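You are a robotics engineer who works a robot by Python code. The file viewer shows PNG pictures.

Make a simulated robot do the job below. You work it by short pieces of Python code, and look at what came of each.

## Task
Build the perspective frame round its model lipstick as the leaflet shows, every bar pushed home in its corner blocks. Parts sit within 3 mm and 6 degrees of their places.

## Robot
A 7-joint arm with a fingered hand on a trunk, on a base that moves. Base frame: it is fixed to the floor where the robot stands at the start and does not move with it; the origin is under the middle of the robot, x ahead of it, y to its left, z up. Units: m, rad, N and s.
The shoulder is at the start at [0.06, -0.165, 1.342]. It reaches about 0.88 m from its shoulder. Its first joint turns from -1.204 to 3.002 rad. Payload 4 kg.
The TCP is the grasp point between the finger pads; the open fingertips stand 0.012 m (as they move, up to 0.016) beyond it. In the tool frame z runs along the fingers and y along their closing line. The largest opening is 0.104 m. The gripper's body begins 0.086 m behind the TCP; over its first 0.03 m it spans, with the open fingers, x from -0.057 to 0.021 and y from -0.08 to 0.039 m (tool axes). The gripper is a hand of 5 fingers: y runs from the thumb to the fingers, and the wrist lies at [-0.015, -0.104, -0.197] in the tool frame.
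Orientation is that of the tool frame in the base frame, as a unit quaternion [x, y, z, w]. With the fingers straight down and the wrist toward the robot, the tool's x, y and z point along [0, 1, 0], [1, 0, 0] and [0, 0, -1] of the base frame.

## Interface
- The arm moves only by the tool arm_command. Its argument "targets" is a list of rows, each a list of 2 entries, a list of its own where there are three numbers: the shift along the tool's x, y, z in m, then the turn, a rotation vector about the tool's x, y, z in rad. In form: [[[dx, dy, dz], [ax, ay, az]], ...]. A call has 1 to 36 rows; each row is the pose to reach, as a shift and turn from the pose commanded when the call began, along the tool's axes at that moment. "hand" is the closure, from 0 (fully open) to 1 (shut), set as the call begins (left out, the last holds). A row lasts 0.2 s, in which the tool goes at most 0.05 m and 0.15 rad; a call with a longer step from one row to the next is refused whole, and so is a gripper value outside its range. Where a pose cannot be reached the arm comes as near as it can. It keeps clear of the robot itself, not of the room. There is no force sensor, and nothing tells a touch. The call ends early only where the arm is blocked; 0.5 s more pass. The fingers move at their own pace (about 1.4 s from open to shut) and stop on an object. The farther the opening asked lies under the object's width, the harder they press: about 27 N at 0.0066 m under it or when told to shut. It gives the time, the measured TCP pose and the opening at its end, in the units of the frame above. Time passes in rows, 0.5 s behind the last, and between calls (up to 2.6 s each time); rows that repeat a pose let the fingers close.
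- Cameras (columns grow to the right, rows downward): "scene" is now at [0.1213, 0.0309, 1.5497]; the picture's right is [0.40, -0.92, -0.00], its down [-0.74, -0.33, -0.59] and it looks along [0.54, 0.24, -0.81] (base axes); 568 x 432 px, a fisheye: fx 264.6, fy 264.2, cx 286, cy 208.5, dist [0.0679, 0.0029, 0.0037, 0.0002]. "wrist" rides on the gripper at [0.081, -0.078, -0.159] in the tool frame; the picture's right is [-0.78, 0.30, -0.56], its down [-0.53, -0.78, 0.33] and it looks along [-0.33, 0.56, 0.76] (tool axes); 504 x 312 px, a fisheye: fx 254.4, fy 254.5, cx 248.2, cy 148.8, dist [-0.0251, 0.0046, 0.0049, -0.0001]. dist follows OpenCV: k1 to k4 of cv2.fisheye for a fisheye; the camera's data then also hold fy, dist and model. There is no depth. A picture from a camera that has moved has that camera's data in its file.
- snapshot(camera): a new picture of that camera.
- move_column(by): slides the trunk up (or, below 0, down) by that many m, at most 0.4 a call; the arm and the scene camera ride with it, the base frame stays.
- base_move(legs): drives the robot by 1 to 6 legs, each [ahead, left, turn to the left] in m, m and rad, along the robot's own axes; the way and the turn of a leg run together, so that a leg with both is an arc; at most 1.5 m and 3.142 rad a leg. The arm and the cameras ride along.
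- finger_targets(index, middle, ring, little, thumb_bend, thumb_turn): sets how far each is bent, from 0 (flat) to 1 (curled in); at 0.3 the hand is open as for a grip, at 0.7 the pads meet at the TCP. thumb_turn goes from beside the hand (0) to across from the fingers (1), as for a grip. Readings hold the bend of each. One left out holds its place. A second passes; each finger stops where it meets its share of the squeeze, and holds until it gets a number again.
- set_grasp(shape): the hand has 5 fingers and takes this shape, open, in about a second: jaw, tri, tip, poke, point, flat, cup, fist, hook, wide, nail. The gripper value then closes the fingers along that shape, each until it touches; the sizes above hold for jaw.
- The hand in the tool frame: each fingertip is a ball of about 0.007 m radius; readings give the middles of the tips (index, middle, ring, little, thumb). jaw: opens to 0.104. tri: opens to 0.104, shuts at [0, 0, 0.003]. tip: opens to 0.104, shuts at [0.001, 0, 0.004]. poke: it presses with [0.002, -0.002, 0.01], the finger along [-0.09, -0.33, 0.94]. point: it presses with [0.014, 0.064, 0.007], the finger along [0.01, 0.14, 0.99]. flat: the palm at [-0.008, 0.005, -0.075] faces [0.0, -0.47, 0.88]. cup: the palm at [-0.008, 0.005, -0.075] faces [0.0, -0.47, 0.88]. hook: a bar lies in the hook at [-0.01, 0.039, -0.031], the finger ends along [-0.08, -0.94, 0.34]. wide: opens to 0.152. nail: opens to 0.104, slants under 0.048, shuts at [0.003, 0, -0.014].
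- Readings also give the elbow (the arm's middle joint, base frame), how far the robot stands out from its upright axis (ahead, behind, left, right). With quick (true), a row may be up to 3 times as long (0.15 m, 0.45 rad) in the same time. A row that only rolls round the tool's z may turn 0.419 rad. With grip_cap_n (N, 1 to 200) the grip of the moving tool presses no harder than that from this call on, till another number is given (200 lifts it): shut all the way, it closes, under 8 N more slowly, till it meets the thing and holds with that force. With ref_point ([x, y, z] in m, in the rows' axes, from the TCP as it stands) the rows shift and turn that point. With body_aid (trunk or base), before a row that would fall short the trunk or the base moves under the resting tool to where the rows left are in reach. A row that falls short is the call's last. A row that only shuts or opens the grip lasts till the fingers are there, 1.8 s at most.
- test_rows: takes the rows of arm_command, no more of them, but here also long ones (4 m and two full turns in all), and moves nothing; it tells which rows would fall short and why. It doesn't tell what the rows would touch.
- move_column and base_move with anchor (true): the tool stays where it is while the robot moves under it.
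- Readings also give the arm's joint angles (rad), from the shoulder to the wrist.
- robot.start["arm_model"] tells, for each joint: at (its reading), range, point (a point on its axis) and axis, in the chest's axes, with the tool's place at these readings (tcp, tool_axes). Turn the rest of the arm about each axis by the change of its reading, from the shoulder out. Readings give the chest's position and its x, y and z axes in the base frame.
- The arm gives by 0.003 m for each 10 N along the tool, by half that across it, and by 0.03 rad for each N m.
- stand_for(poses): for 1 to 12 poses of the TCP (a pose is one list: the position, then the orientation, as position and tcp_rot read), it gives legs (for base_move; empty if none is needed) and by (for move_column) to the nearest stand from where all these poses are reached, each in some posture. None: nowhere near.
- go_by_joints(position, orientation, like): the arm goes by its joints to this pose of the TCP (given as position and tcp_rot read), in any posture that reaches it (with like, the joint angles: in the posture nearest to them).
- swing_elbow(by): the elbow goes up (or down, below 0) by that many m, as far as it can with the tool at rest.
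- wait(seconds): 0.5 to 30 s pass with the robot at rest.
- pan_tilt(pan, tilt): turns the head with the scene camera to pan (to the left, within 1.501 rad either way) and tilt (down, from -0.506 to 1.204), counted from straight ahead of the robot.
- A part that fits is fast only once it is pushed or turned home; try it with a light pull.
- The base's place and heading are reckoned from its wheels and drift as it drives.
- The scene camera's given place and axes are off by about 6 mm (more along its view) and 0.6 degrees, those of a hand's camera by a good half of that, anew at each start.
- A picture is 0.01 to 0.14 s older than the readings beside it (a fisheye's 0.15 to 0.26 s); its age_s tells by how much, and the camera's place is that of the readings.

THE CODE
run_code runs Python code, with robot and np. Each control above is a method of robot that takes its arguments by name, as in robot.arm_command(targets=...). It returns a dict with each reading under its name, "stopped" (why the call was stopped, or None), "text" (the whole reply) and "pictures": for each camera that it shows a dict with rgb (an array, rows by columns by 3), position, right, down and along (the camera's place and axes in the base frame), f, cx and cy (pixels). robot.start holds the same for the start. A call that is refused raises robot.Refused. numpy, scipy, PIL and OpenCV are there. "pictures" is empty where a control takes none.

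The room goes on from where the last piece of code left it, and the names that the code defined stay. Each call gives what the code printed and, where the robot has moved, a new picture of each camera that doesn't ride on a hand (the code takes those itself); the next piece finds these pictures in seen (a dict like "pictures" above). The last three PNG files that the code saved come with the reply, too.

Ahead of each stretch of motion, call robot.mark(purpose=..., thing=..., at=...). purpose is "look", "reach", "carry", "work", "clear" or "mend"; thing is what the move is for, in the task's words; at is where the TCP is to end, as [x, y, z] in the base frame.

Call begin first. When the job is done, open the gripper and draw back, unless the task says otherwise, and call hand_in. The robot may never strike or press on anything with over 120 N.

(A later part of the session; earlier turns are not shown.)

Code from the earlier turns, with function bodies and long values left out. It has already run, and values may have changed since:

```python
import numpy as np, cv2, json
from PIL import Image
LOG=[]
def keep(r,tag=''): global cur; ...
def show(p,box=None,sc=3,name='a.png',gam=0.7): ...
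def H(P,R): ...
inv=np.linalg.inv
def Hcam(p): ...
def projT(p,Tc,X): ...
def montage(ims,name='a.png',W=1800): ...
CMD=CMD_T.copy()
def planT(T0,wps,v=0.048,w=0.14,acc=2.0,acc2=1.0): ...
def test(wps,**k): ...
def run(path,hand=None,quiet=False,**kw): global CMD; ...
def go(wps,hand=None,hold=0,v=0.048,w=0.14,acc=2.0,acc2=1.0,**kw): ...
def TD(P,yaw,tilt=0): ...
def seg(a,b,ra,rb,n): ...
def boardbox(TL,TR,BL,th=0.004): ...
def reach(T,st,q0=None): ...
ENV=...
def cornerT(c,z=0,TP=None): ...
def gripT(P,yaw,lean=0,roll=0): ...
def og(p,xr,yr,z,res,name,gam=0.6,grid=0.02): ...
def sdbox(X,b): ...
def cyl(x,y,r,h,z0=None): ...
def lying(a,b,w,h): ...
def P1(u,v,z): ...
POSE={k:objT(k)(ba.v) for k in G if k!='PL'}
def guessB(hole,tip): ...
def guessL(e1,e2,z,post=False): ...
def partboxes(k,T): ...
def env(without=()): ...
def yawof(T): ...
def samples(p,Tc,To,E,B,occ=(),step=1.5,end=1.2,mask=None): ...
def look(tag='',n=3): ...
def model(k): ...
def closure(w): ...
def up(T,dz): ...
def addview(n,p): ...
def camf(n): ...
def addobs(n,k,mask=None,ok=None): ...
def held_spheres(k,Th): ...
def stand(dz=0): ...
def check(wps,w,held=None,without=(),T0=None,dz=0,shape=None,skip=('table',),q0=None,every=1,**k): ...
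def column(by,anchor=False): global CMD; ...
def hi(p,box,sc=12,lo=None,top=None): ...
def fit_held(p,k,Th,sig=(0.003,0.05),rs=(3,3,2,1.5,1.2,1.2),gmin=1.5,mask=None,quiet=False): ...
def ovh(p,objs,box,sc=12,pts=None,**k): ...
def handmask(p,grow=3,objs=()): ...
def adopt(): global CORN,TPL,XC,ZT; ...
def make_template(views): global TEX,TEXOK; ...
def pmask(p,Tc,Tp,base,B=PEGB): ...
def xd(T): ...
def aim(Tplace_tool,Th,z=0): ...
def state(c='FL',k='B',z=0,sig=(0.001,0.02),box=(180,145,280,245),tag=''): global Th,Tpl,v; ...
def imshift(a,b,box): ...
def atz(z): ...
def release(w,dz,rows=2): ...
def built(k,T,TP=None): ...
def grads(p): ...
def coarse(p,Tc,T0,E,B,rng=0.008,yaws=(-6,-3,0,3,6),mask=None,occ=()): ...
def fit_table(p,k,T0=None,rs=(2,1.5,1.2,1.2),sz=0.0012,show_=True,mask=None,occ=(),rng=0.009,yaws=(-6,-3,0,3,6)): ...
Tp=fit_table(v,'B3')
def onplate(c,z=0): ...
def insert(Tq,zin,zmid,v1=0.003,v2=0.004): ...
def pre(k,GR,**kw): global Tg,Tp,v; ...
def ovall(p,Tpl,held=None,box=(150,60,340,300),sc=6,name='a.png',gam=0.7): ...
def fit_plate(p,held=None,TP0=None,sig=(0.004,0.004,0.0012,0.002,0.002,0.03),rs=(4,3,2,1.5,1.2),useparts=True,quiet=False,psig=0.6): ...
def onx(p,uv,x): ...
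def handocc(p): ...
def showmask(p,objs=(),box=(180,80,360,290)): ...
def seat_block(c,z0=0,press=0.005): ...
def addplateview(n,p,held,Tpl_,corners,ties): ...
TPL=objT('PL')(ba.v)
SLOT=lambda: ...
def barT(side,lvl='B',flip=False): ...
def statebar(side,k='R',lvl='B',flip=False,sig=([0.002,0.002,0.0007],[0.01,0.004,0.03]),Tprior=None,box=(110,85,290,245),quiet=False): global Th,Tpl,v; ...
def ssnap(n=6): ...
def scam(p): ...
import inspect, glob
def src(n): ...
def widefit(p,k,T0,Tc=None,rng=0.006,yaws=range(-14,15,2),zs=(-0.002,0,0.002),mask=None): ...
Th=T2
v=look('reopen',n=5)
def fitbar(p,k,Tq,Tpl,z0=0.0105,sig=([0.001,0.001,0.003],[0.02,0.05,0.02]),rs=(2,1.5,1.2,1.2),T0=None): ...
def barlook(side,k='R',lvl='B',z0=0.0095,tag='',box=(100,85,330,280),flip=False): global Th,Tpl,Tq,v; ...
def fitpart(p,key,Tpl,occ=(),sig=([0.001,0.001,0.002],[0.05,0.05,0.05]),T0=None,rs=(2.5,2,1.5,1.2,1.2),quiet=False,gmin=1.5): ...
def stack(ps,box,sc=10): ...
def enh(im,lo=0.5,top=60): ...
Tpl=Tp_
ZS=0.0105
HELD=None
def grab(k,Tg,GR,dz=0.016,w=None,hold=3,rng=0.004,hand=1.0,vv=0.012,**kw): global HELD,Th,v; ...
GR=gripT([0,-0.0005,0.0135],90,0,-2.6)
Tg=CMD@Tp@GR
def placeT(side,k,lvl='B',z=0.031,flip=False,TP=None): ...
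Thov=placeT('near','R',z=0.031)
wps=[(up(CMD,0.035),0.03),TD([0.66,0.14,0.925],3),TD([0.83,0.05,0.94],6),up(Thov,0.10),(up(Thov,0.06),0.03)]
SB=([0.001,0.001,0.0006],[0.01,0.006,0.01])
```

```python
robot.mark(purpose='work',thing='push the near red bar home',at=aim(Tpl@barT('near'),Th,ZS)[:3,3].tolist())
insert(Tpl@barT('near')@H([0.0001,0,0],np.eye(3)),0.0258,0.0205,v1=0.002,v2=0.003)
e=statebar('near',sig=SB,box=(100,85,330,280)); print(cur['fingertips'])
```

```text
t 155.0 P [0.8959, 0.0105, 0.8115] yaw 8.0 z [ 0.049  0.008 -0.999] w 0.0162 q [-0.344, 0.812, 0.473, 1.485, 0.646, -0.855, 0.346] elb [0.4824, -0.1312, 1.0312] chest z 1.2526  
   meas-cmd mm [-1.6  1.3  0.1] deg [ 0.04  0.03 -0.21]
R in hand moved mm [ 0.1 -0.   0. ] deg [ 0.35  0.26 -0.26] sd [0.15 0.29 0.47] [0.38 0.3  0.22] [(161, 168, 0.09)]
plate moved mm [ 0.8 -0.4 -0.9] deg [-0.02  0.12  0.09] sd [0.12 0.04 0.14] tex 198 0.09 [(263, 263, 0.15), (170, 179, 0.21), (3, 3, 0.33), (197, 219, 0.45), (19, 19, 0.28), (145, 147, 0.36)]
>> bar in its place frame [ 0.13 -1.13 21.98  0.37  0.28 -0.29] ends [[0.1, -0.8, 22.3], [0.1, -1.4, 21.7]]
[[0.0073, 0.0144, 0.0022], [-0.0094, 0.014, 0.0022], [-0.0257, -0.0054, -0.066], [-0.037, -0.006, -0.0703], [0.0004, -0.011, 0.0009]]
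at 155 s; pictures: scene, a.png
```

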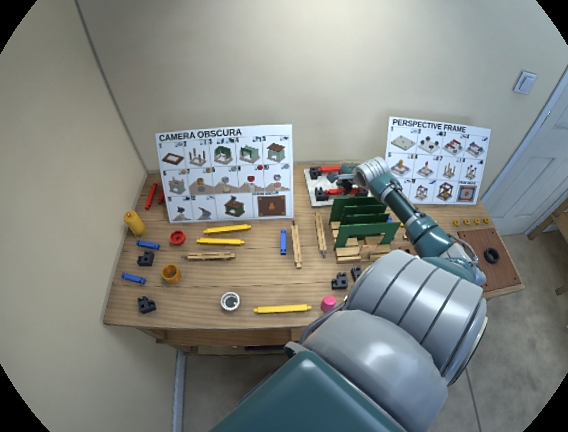

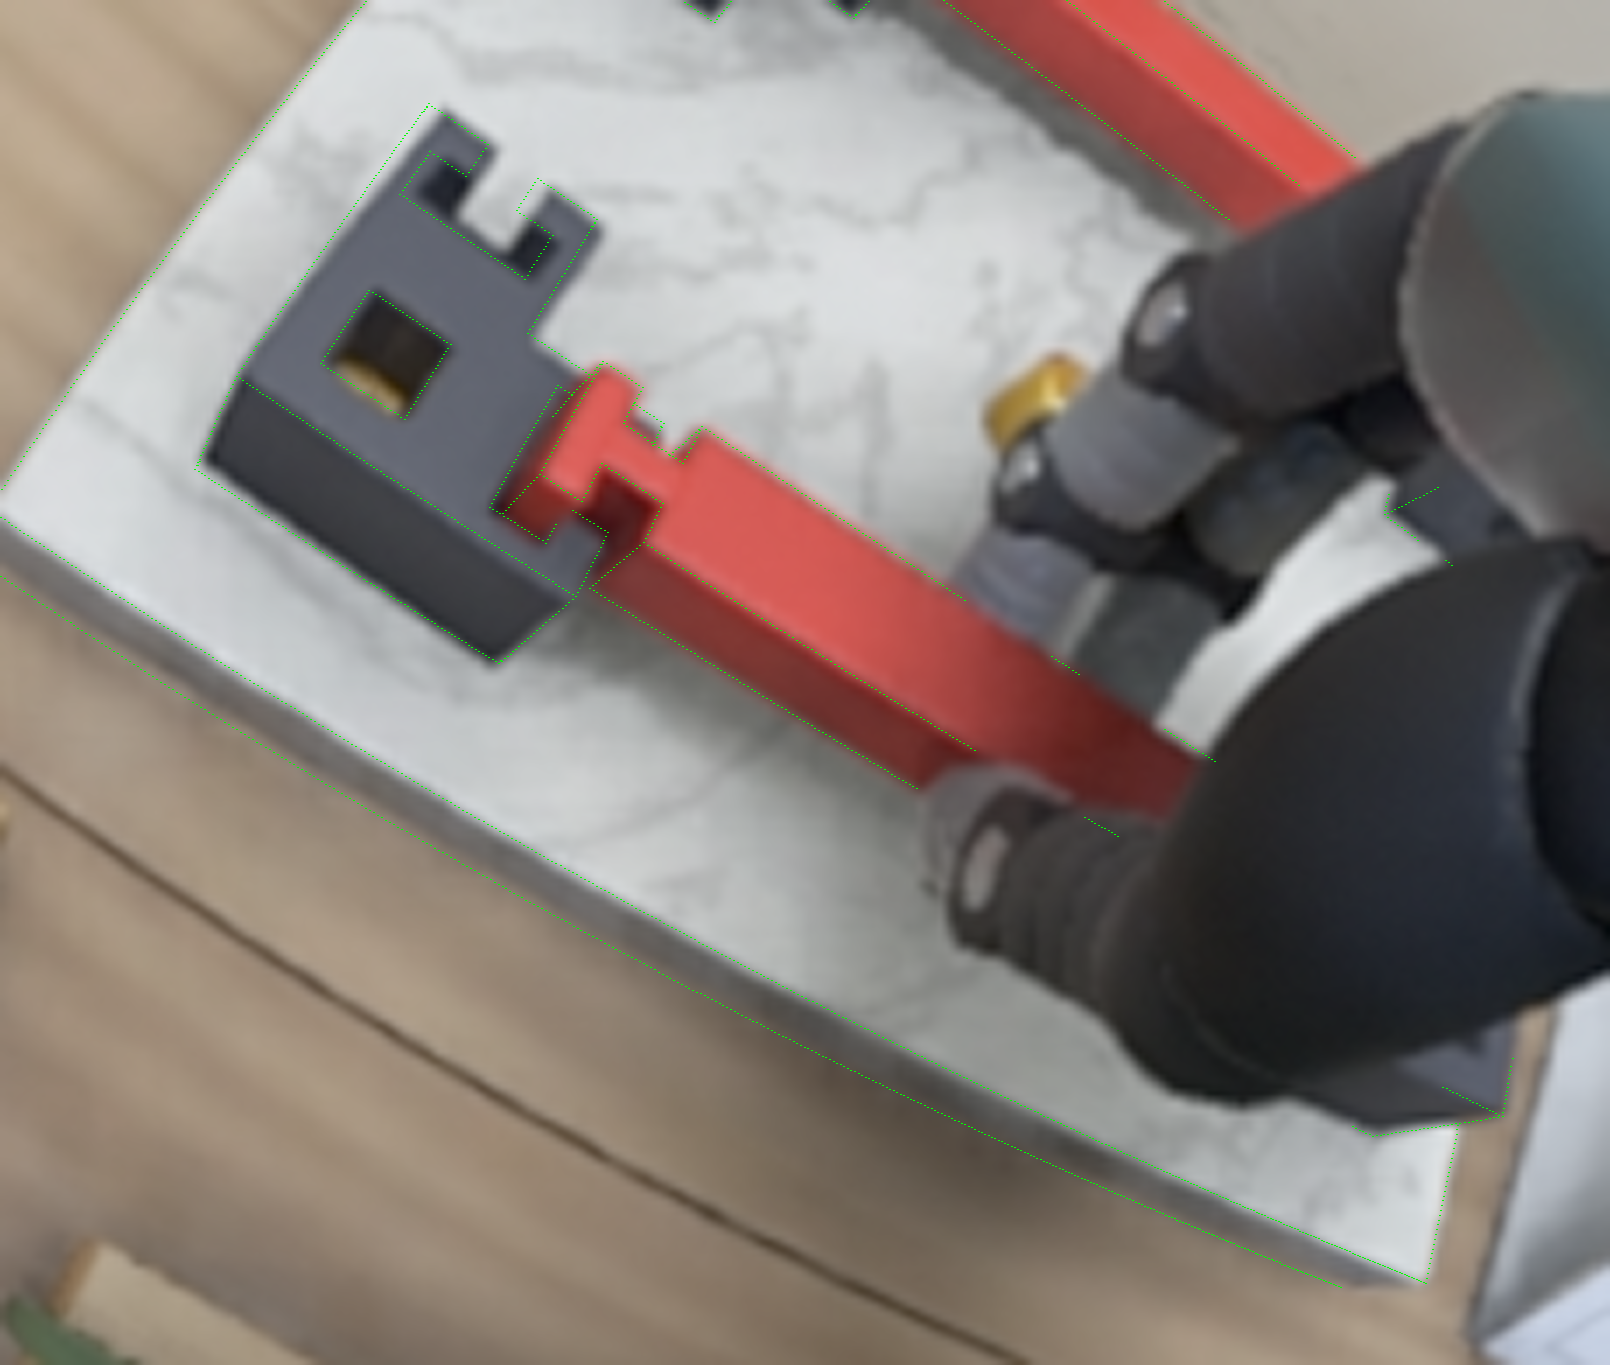

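```python
Tq=Tpl@barT('near')@H([0,-0.0002,0],np.eye(3))
Tseat=aim(Tq,Th,ZS)
go([(aim(Tq,Th,0.017),0.004),(Tseat,0.004)],w=0.02,acc=0.5,acc2=0.5)
run([CMD]+planT(CMD,[up(CMD,-0.009)],v=0.004,acc=1,acc2=1)+[up(CMD,-0.009)],hand=closure(0.006))
vH=barlook('near',z0=ZS); print('tool in place frame',xd(inv(Tq)),cur['fingertips'])
A=fitpart(v,'BNL',Tpl,[(Th,model('R')[1])])
```

```text
t 156.3 P [0.8965, 0.011, 0.8014] yaw 8.4 z [ 0.042  0.003 -0.999] w 0.0162 q [-0.326, 0.812, 0.447, 1.454, 0.649, -0.838, 0.328] elb [0.4828, -0.1292, 1.0301] chest z 1.2526  
   meas-cmd mm [-1.9  1.5  1.5] deg [ 0.09  0.09 -0.02]
t 157.8 P [0.897, 0.0102, 0.7999] yaw 8.6 z [ 0.049  0.005 -0.999] w 0.0144 q [-0.316, 0.81, 0.44, 1.438, 0.651, -0.824, 0.319] elb [0.4825, -0.1245, 1.0313] chest z 1.2526  
   meas-cmd mm [-1.4  0.7  9. ] deg [ 0.2  -0.31  0.14]
plate moved mm [ 0.4  0.2 -1.1] deg [0.15 0.09 0.2 ] sd [0.12 0.04 0.13] tex 205 0.09 [(264, 264, 0.31), (178, 185, 0.24), (1, 1, 0.42), (220, 223, 0.33), (30, 31, 0.15), (146, 148, 0.34)]
>> bar in its place frame [ 0.48 -0.38 10.57  0.19 -0.39 -0.18] ends [[0.5, -0.2, 10.2], [0.5, -0.6, 11.0]] sd [0.29 0.48 0.83] [0.47 0.82 0.49] [(155, 164, 0.08)]
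tool in place frame [ -0.8   -2.8   23.7   -1.25 179.62   4.59] [[0.0076, 0.0128, 0.0034], [-0.0105, 0.0132, 0.0027], [-0.0257, -0.0054, -0.066], [-0.037, -0.006, -0.0703], [-0.0001, -0.0109, 0.0017]]
BNL vs BUILT [ 0.38  0.39 -0.4  -0.05 -0.08 -0.39] sd [0.12 0.18 0.25] [0.24 0.33 0.17] [(278, 286, 0.13)]
at 158 s; pictures: scene, a.png
```

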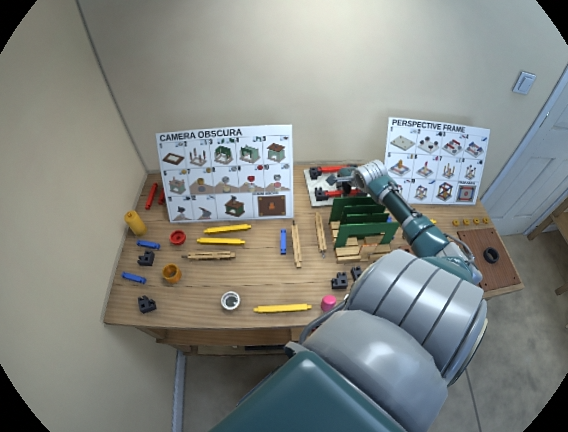

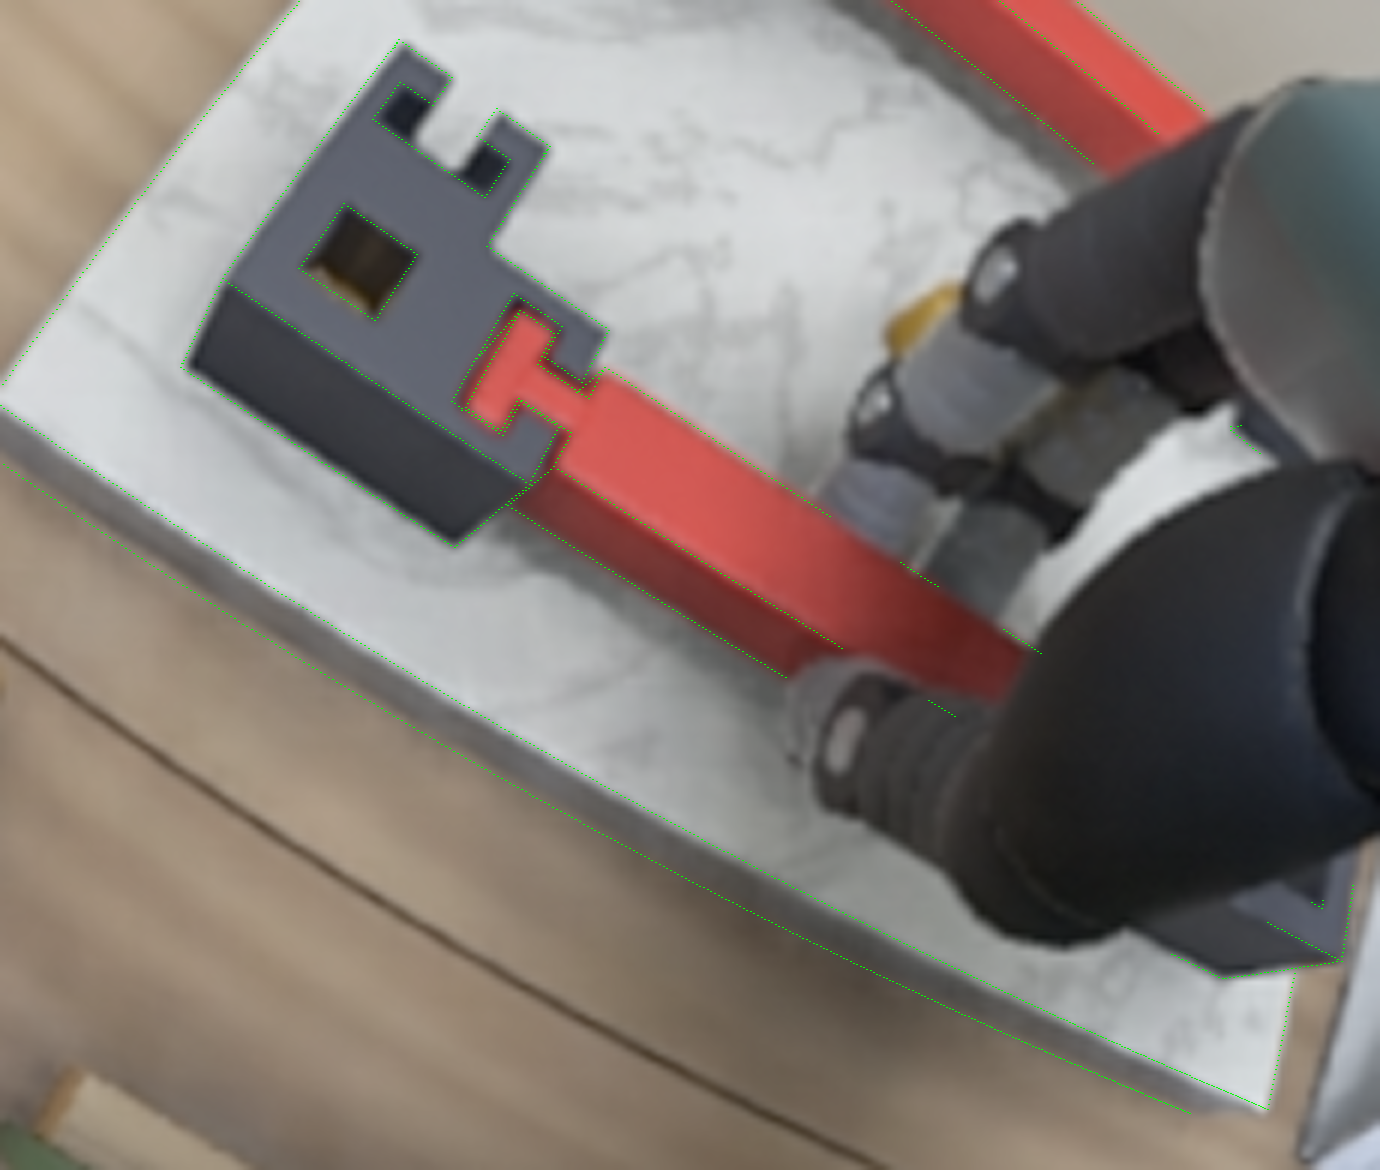

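```python
C0=CMD.copy()
robot.mark(purpose='work',thing='light pull on the near red bar',at=up(CMD,0.0125)[:3,3].tolist())
go([up(CMD,0.0125)],v=0.004,acc=1,acc2=0.5,hold=1)
vI=barlook('near',z0=0.013); print('tool in place frame',xd(inv(Tq)),cur['fingertips'])
A=fitpart(v,'BNL',Tpl,[(Th,model('R')[1])]); Bb=fitpart(v,'BNR',Tpl,[(Th,model('R')[1])])
montage([show(p,(125,85,225,185),8,None,0.6) for p in(vH,vI)],'b.png')
```

```text
t 159.3 P [0.8973, 0.0095, 0.8025] yaw 8.7 z [ 0.04   0.003 -0.999] w 0.0142 q [-0.328, 0.813, 0.45, 1.459, 0.651, -0.845, 0.33] elb [0.4838, -0.1247, 1.0327] chest z 1.2521  
   meas-cmd mm [-1.1 -0.  -0.9] deg [0.07 0.25 0.23]
plate moved mm [0.7 0.1 0.3] deg [0.13 0.08 0.28] sd [0.12 0.04 0.13] tex 199 0.08 [(263, 263, 0.23), (175, 185, 0.22), (1, 1, 0.33), (215, 226, 0.41), (28, 28, 0.27), (147, 149, 0.36)]
>> bar in its place frame [ 0.36 -0.83 11.08  0.04 -0.24 -0.33] ends [[0.4, -0.5, 10.8], [0.4, -1.2, 11.3]] sd [0.22 0.45 0.81] [0.46 0.61 0.37] [(159, 164, 0.09)]
tool in place frame [ -0.83  -3.37  25.37  -1.23 179.61   3.61] [[0.0076, 0.0128, 0.0034], [-0.0105, 0.0132, 0.0027], [-0.0257, -0.0054, -0.066], [-0.037, -0.006, -0.0703], [-0.0001, -0.0109, 0.0017]]
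BNL vs BUILT [ 0.31  0.57 -0.47  0.38  0.16 -1.5 ] sd [0.14 0.19 0.27] [0.24 0.37 0.18] [(267, 282, 0.12)]
BNR vs BUILT [ 0.02 -0.03  0.33  0.87 -0.87  0.44] sd [0.41 0.85 0.85] [1.74 0.58 1.41] [(36, 36, 0.09)]
at 159 s; pictures: scene, a.png, b.png
```

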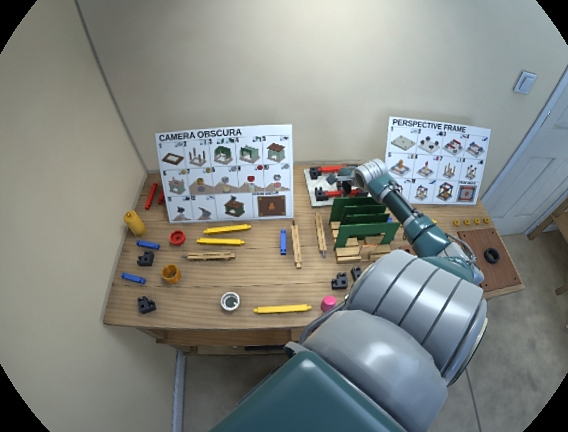

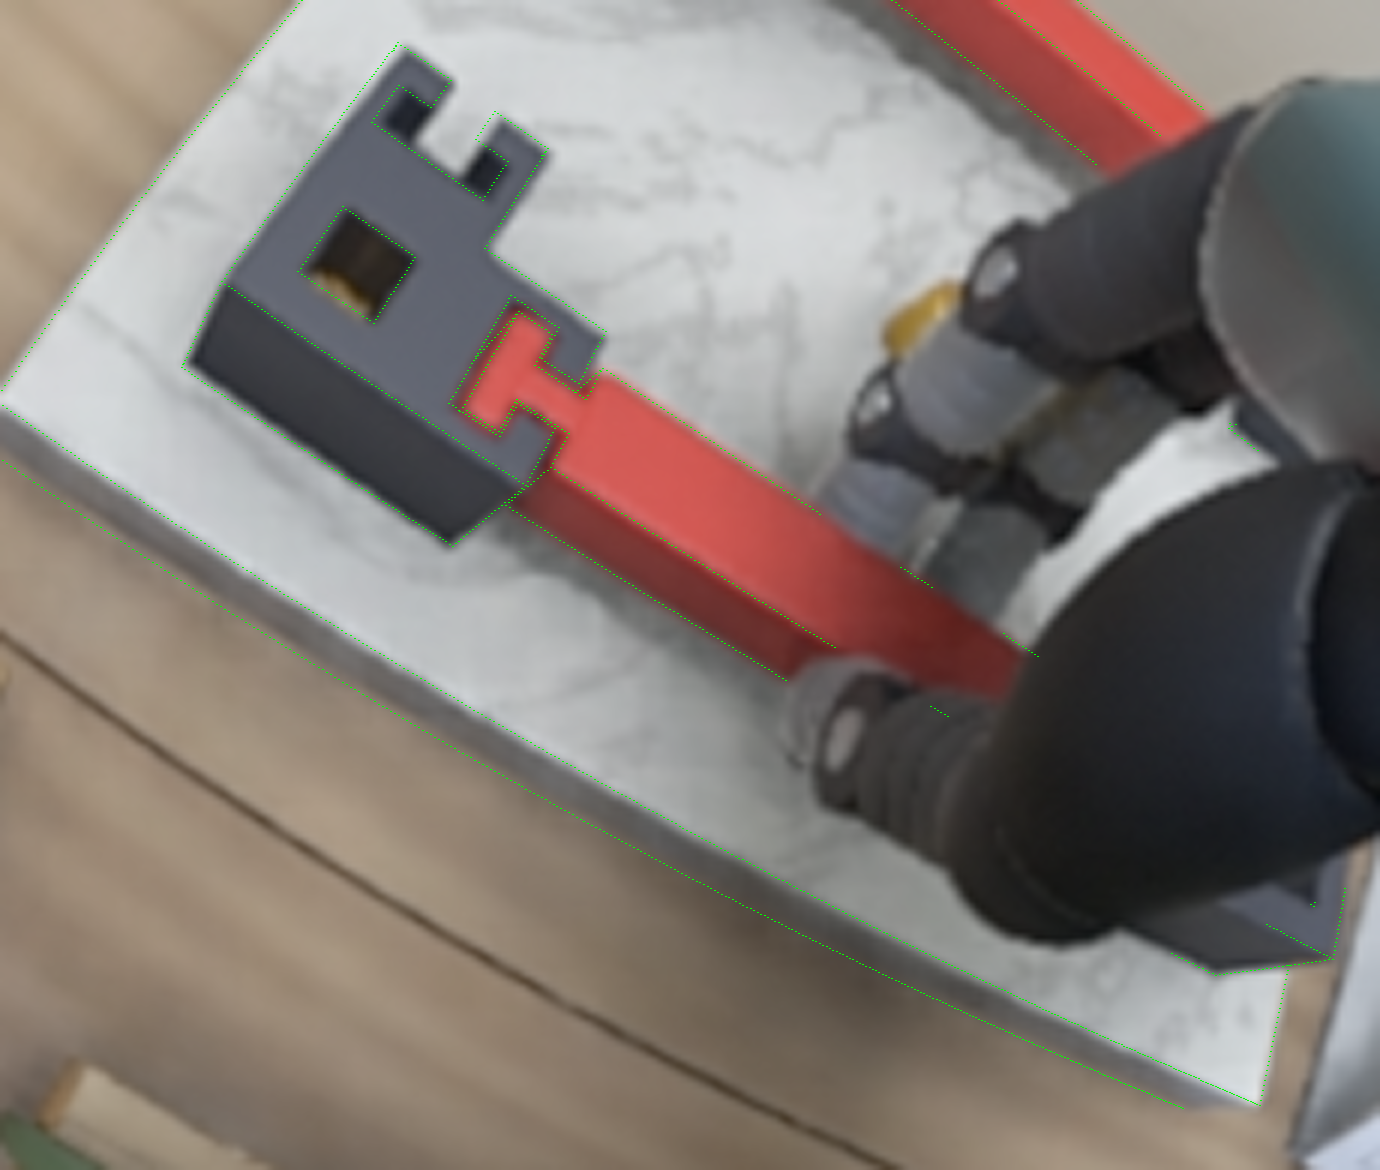

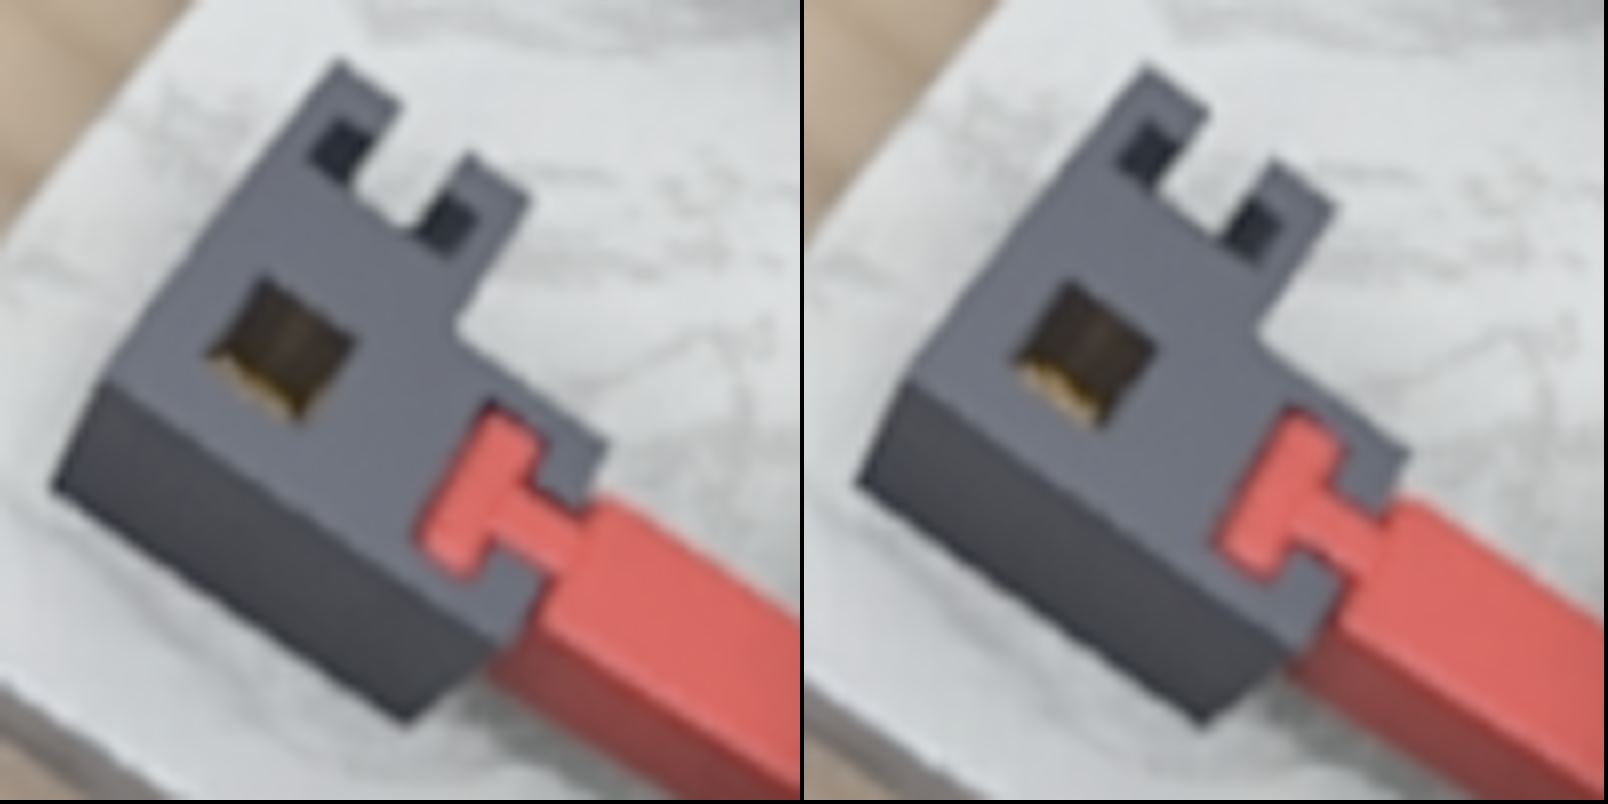

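```python
T=up(CMD,0.003); T[:3,3]+=0.0006*(CMD@Tq)[:3,1]
go([T],v=0.003,acc=1,acc2=0.5,hold=1)
vJ=barlook('near',z0=0.013); print('tool in place frame',xd(inv(Tq)),cur['fingertips'])
A=fitpart(v,'BNL',Tpl,[(Th,model('R')[1])]); Bb=fitpart(v,'BNR',Tpl,[(Th,model('R')[1])])
montage([show(p,(125,85,225,185),8,None,0.6) for p in(vH,vJ)],'b.png')
```

```text
t 160.2 P [0.8959, 0.0094, 0.8049] yaw 8.7 z [ 0.04   0.003 -0.999] w 0.0141 q [-0.33, 0.817, 0.454, 1.463, 0.654, -0.85, 0.33] elb [0.4852, -0.129, 1.0333] chest z 1.2521  
   meas-cmd mm [-3.1 -0.2 -1.5] deg [0.07 0.25 0.23]
plate moved mm [-0.4  0.  -0.3] deg [0.14 0.12 0.21] sd [0.13 0.04 0.14] tex 205 0.09 [(267, 267, 0.3), (177, 184, 0.25), (2, 2, 0.35), (223, 223, 0.38), (27, 27, 0.48), (146, 147, 0.37)]
>> bar in its place frame [ 3.100e-01 -3.300e-01  1.455e+01  3.000e-01  2.500e-01  1.000e-02] ends [[0.3, -0.3, 14.8], [0.3, -0.3, 14.3]] sd [0.22 0.45 0.8 ] [0.48 0.59 0.35] [(158, 165, 0.09)]
tool in place frame [ -0.6   -2.94  28.89  -1.25 179.59   3.74] [[0.0076, 0.0128, 0.0034], [-0.0105, 0.0132, 0.0027], [-0.0257, -0.0054, -0.066], [-0.037, -0.006, -0.0703], [-0.0001, -0.0109, 0.0017]]
BNL vs BUILT [ 0.46  0.38 -0.32  0.28 -0.07  0.01] sd [0.13 0.19 0.27] [0.23 0.34 0.17] [(272, 273, 0.12)]
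BNR vs BUILT [-0.34 -0.17  0.13  1.47 -0.26 -0.57] sd [0.41 0.84 0.87] [1.78 0.61 1.44] [(36, 36, 0.11)]
at 160 s; pictures: scene, a.png, b.png
```

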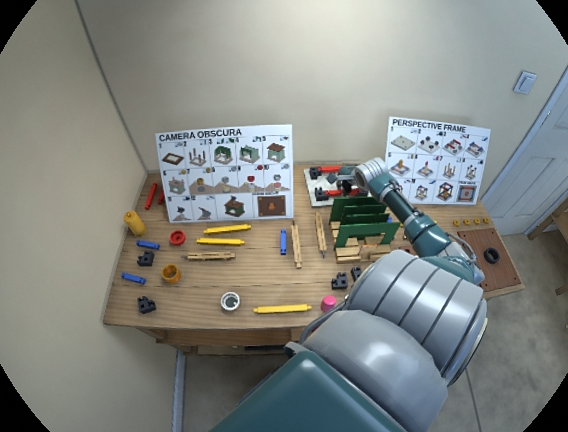

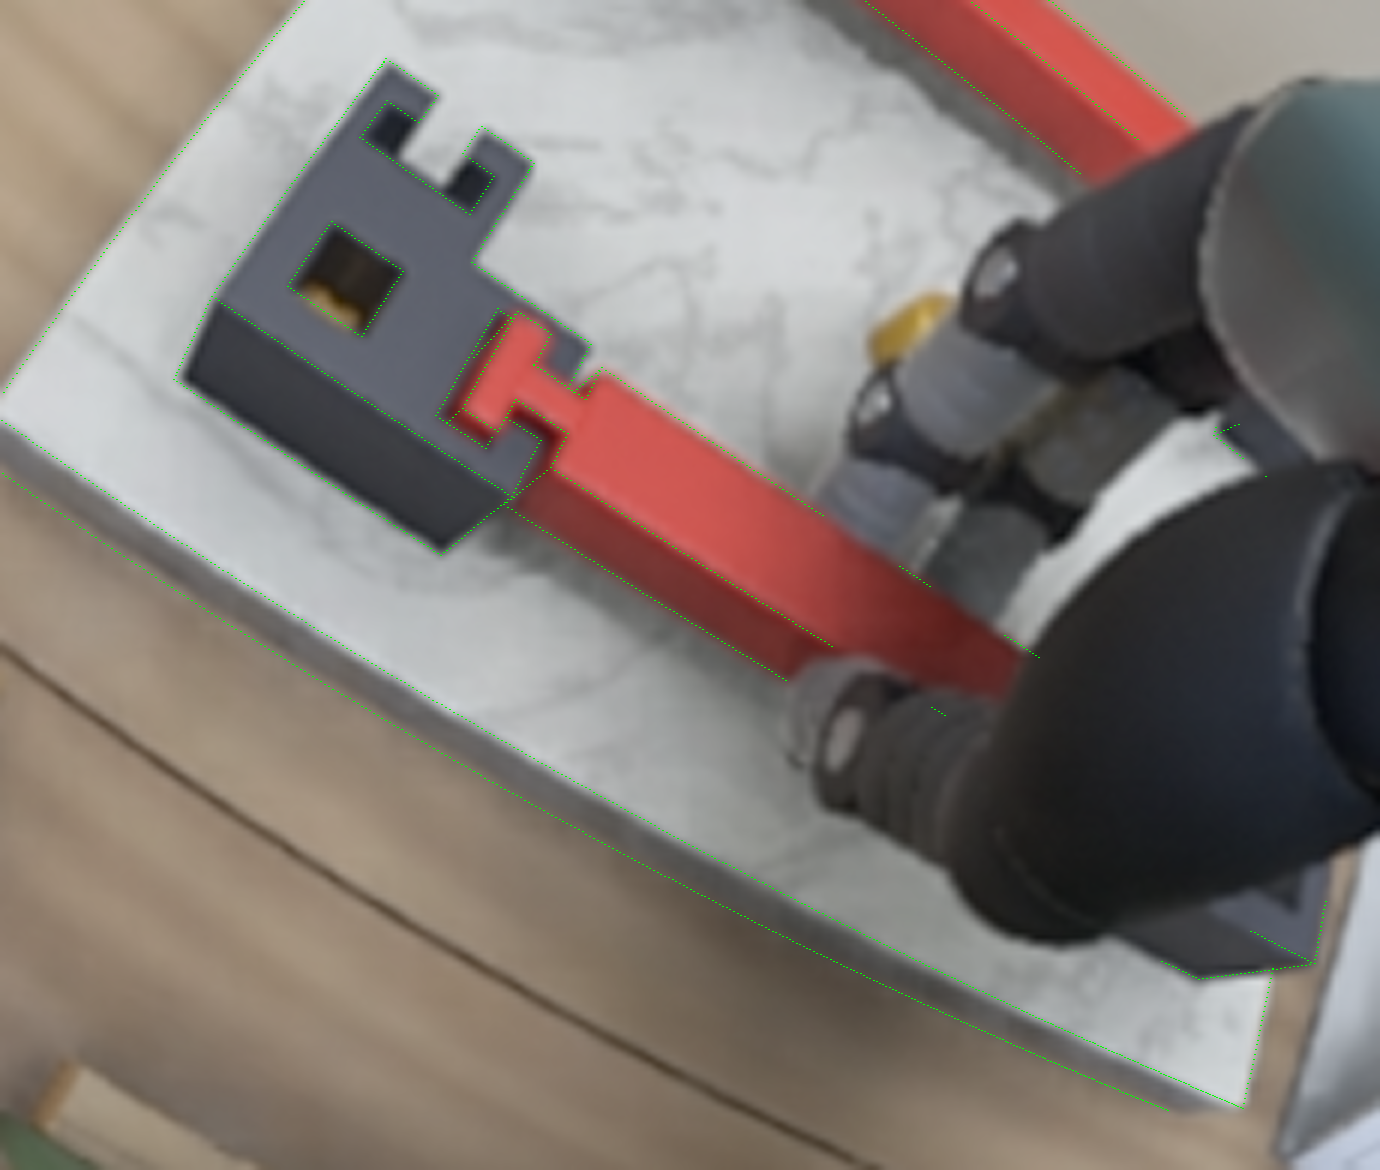

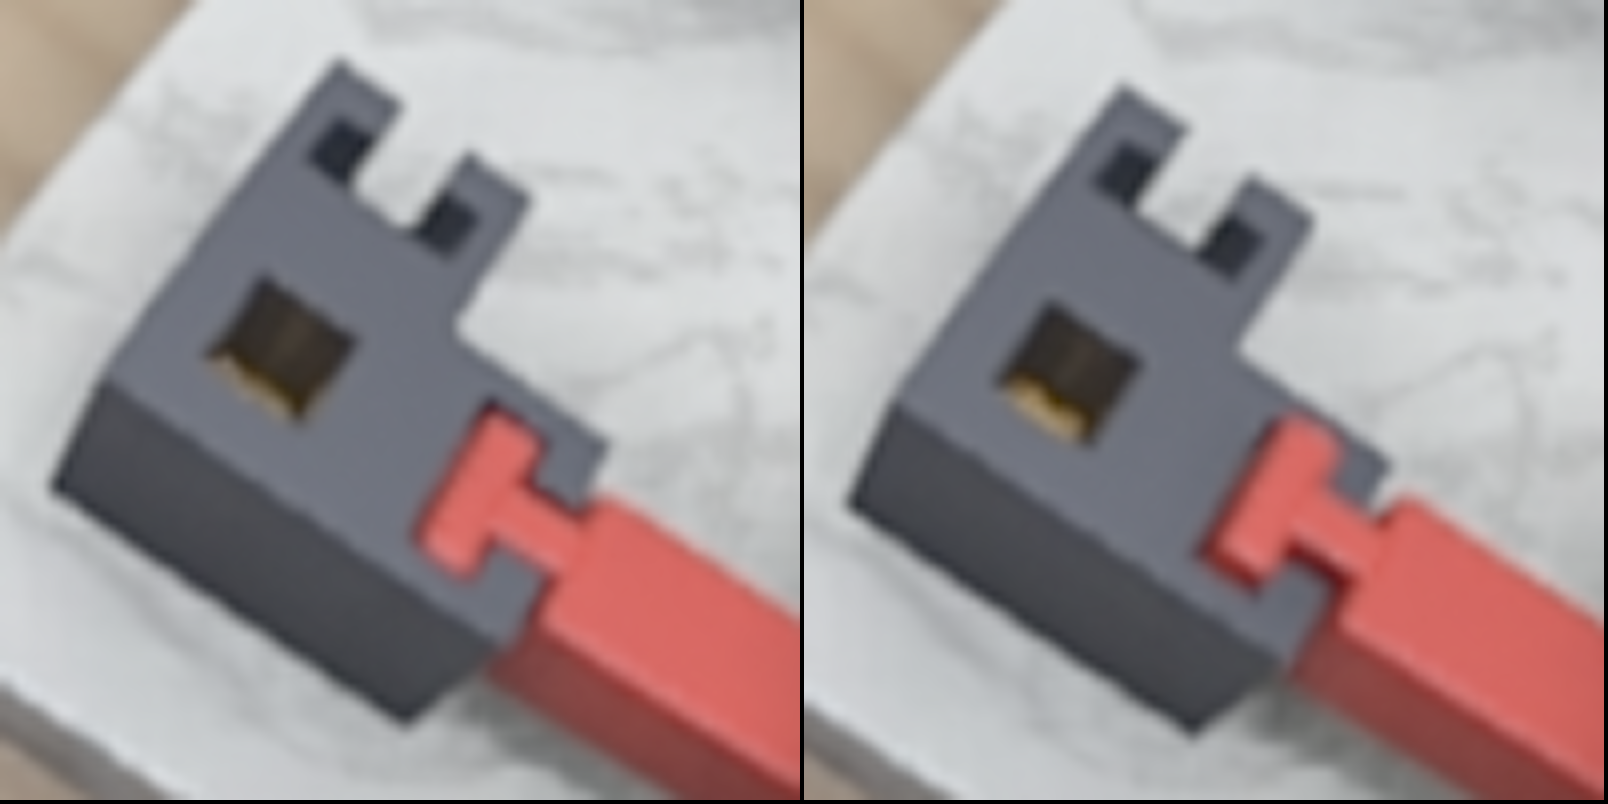

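```python
robot.mark(purpose='work',thing='push the near red bar home',at=up(CMD,-0.005)[:3,3].tolist())
go([up(CMD,-0.010)],v=0.004,acc=1,acc2=1,hold=1)
vK=barlook('near',z0=ZS); print('tool in place frame',xd(inv(Tq)))
A=fitpart(v,'BNL',Tpl,[(Th,model('R')[1])],sig=([0.001,0.001,0.0001],[0.002,0.002,0.05]))
built('BNL',inv(Tpl)@A); built('RBnear',barT('near')@H([0,0,ZS],np.eye(3))); HELD=None
for k in ('green','rack','PF','PFprop','CO','COprop','wp1','wp2','wp3','wp4','brown','lensA','lensB','mirror','mirror0','pink','case','orange','redcup','left','back'): print(k,xd(ENV[k][0]),(ENV[k][1]*1000).round(0))
for k,T in POSE.items(): print(k,xd(T))
sc=[L for L in LOG if L['cam']=='scene']; print(len(sc)); print([(i,L['r'].get('t')) for i,L in enumerate(sc)][:12])
```

```text
t 161.5 P [0.8978, 0.0097, 0.8001] yaw 8.4 z [ 0.047  0.002 -0.999] w 0.0142 q [-0.319, 0.81, 0.443, 1.443, 0.649, -0.831, 0.323] elb [0.4843, -0.1226, 1.0288] chest z 1.2538  
   meas-cmd mm [-1.2  0.1  3.7] deg [ 0.03 -0.16 -0.02]
plate moved mm [ 1.3 -0.6 -1.1] deg [0.16 0.11 0.21] sd [0.13 0.04 0.13] tex 194 0.1 [(266, 266, 0.33), (177, 185, 0.25), (1, 1, 0.39), (225, 227, 0.29), (30, 30, 0.41), (146, 148, 0.38)]
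>> bar in its place frame [ 0.57  0.15 10.17  0.03 -0.53 -0.58] ends [[0.6, 0.7, 9.6], [0.6, -0.4, 10.7]] sd [0.27 0.46 0.81] [0.47 0.76 0.45] [(158, 163, 0.08)]
tool in place frame [ -0.76  -2.44  24.25  -1.12 179.58   4.21]
BNL vs BUILT [ 0.24  0.13 -0.03  0.06  0.01 -0.22] sd [0.06 0.08 0.09] [0.1  0.11 0.13] [(272, 286, 0.12)]
green [753.  -24.  824.    0.    0.    4.5] [50. 90. 67.]
rack [730.  -25.  772.    0.    0.    4.5] [85. 85. 16.]
PF [ 9.6381e+02 -3.3941e+02  8.9150e+02  8.9600e+01 -6.2000e-01 -1.5611e+02] [151. 209.   4.]
PFprop [1050. -340.  860.    0.    0.    0.] [ 25. 130. 100.]
CO [ 875.86  391.44  889.42   89.99    2.76 -151.55] [152. 208.   4.]
COprop [955. 400. 860.   0.   0.   4.] [ 30. 135. 100.]
wp1 [660.22 435.07 768.     0.     0.   -85.09] [84. 10. 10.]
wp2 [ 712.57  170.02  768.      0.      0.   -174.32] [82. 10. 10.]
wp3 [ 747.99   92.72  768.      0.      0.   -176.6 ] [84. 10. 10.]
wp4 [ 746.   -265.    768.      0.      0.    -83.58] [81. 10. 10.]
brown [ 620.  -280.   766.5    0.     0.     5. ] [ 95. 115.   9.]
lensA [518.5 347.  771.5   0.    0.    0. ] [26. 14.]
lensB [521.   20.  771.5   0.    0.    0. ] [26. 14.]
mirror [ 585.  -118.   787.5    0.     0.     0. ] [23. 29. 30.]
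mirror0 [ 573.  -118.   765.5    0.     0.     0. ] [34. 29.  8.]
pink [515.   88.  785.5   0.    0.    0. ] [18. 28.]
case [742. 695. 805.   0.   0.   0.] [21. 48.]
orange [592.  535.  778.5   0.    0.    0. ] [27. 21.]
redcup [718.  547.  767.5   0.    0.    0. ] [25. 10.]
left [ 720.   825.  1200.     0.     0.     4.7] [2000.   50. 1200.]
back [1155.     0.  1200.     0.     0.     4.7] [  50. 2000. 1200.]
B6 [581.2   40.69 757.66   0.     0.     2.08]
B7 [598.06  -6.87 757.66   0.     0.   -78.6 ]
U3 [718.53 209.66 758.03   0.     0.     1.01]
U4 [ 773.26 -142.32  758.03    0.      0.    174.26]
Y4 [ 792.42 -249.47  765.75   66.26   71.17  -66.26]
B1 [632.27 627.73 757.99   0.     0.     4.28]
B2 [ 4.8327e+02  5.9519e+02  7.5777e+02 -2.0000e-02 -1.0000e-02 -6.4030e+01]
U1 [688.92 647.08 757.5    0.     0.   -96.47]
U2 [ 5.7207e+02  6.6329e+02  7.5777e+02  5.0000e-02  6.0000e-02 -9.8570e+01]
R3 [899.07 708.49 757.5    0.     0.     3.44]
R4 [917.  666.  757.5   0.    0.    6. ]
Y1 [760.   388.13 765.99  62.57  73.32 -62.52]
Y2 [713.48 403.5  765.99  69.3   69.25 -69.25]
Y3 [506.2  206.52 765.5   65.47  71.64 -65.47]
BFL [ 1.00836e+03  1.04870e+02  7.76160e+02  2.00000e-02  9.00000e-02
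 -1.71660e+02]
BFR [1029.23  -54.32  776.05    0.     -0.     97.93]
BNL [ 8.8868e+02  8.9200e+01  7.7611e+02  6.0000e-02 -4.0000e-02 -8.2700e+01]
BNR [909.82 -69.56 776.38   0.     0.     8.28]
RBfar [ 1.01886e+03  2.52800e+01  7.86590e+02  3.00000e-02  3.00000e-02
 -8.27700e+01]
RBnear [ 8.9913e+02  9.6300e+00  7.8658e+02  5.0000e-02  0.0000e+00 -8.2450e+01]
7
[(0, 0.0), (1, None), (2, None), (3, None), (4, None), (5, None), (6, None)]
at 162 s; pictures: scene, a.png
```

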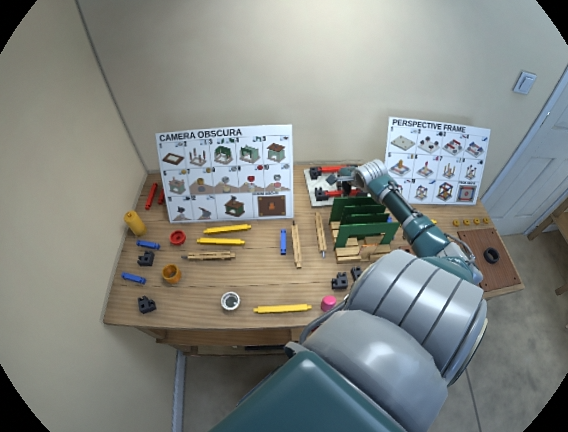

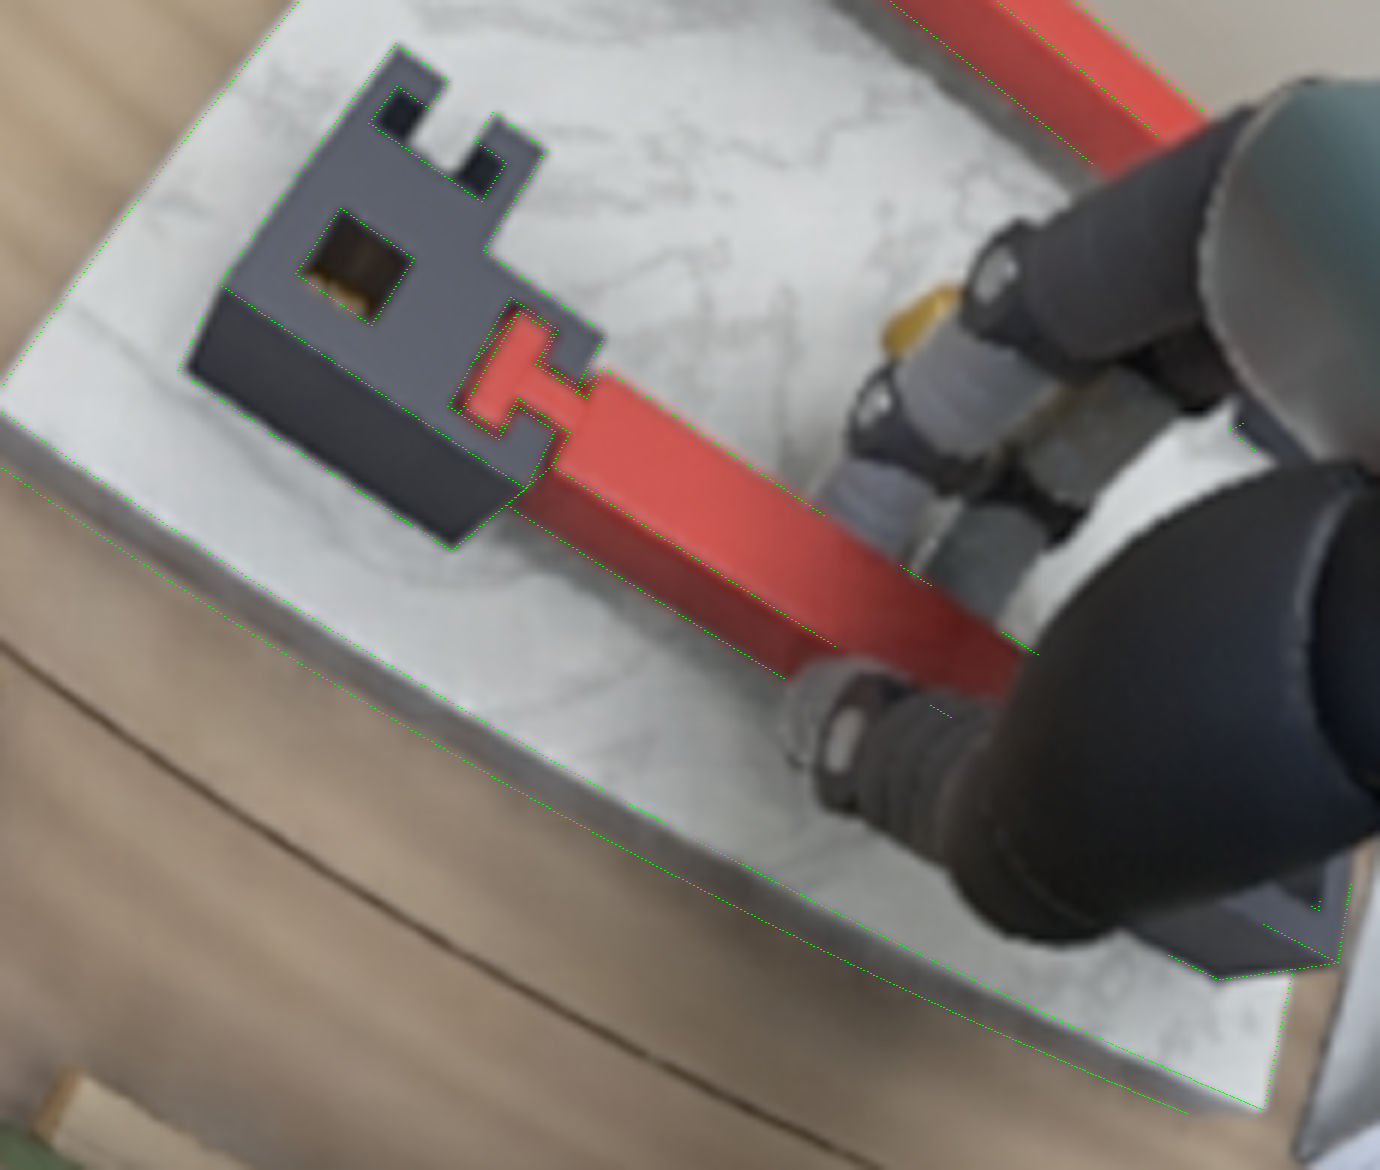

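```python
import json
files=sorted(glob.glob('pics/*_scene.json')); 
def loadp(f):
    d=json.load(open(f)); p={k:(np.array(v) if isinstance(v,list) else v) for k,v in d.items()}; p['rgb']=np.array(Image.open(f[:-4]+'png').convert('RGB')); return p
p=loadp(files[0]); print(p.keys())
P=np.array([[0.773,-0.142,0.77]])
ims=[];last=None
for f in files:
    p=loadp(f)
    if last is not None and np.linalg.norm(p['position']-last['position'])<0.02 and np.linalg.norm(p['along']-last['along'])<0.05 and len(ims)>0 and f not in files[:4]: continue
    last=p; u=projT(p,Hcam(p),P)[0].round().astype(int); box=(max(0,u[0]-45),max(0,u[1]-45),u[0]+45,u[1]+35)
    im=show(p,box,6,None,0.8).copy(); cv2.putText(im,f[5:8],(5,20),0,0.7,(255,0,0),2); ims.append(im)
print(len(ims)); montage(ims[:12],'a.png',W=1700)
```

```text
dict_keys(['position', 'right', 'down', 'along', 'f', 'cx', 'cy', 'fy', 'dist', 'model', 'age_s', 'rgb'])
7
at 162 s; pictures: a.png
```

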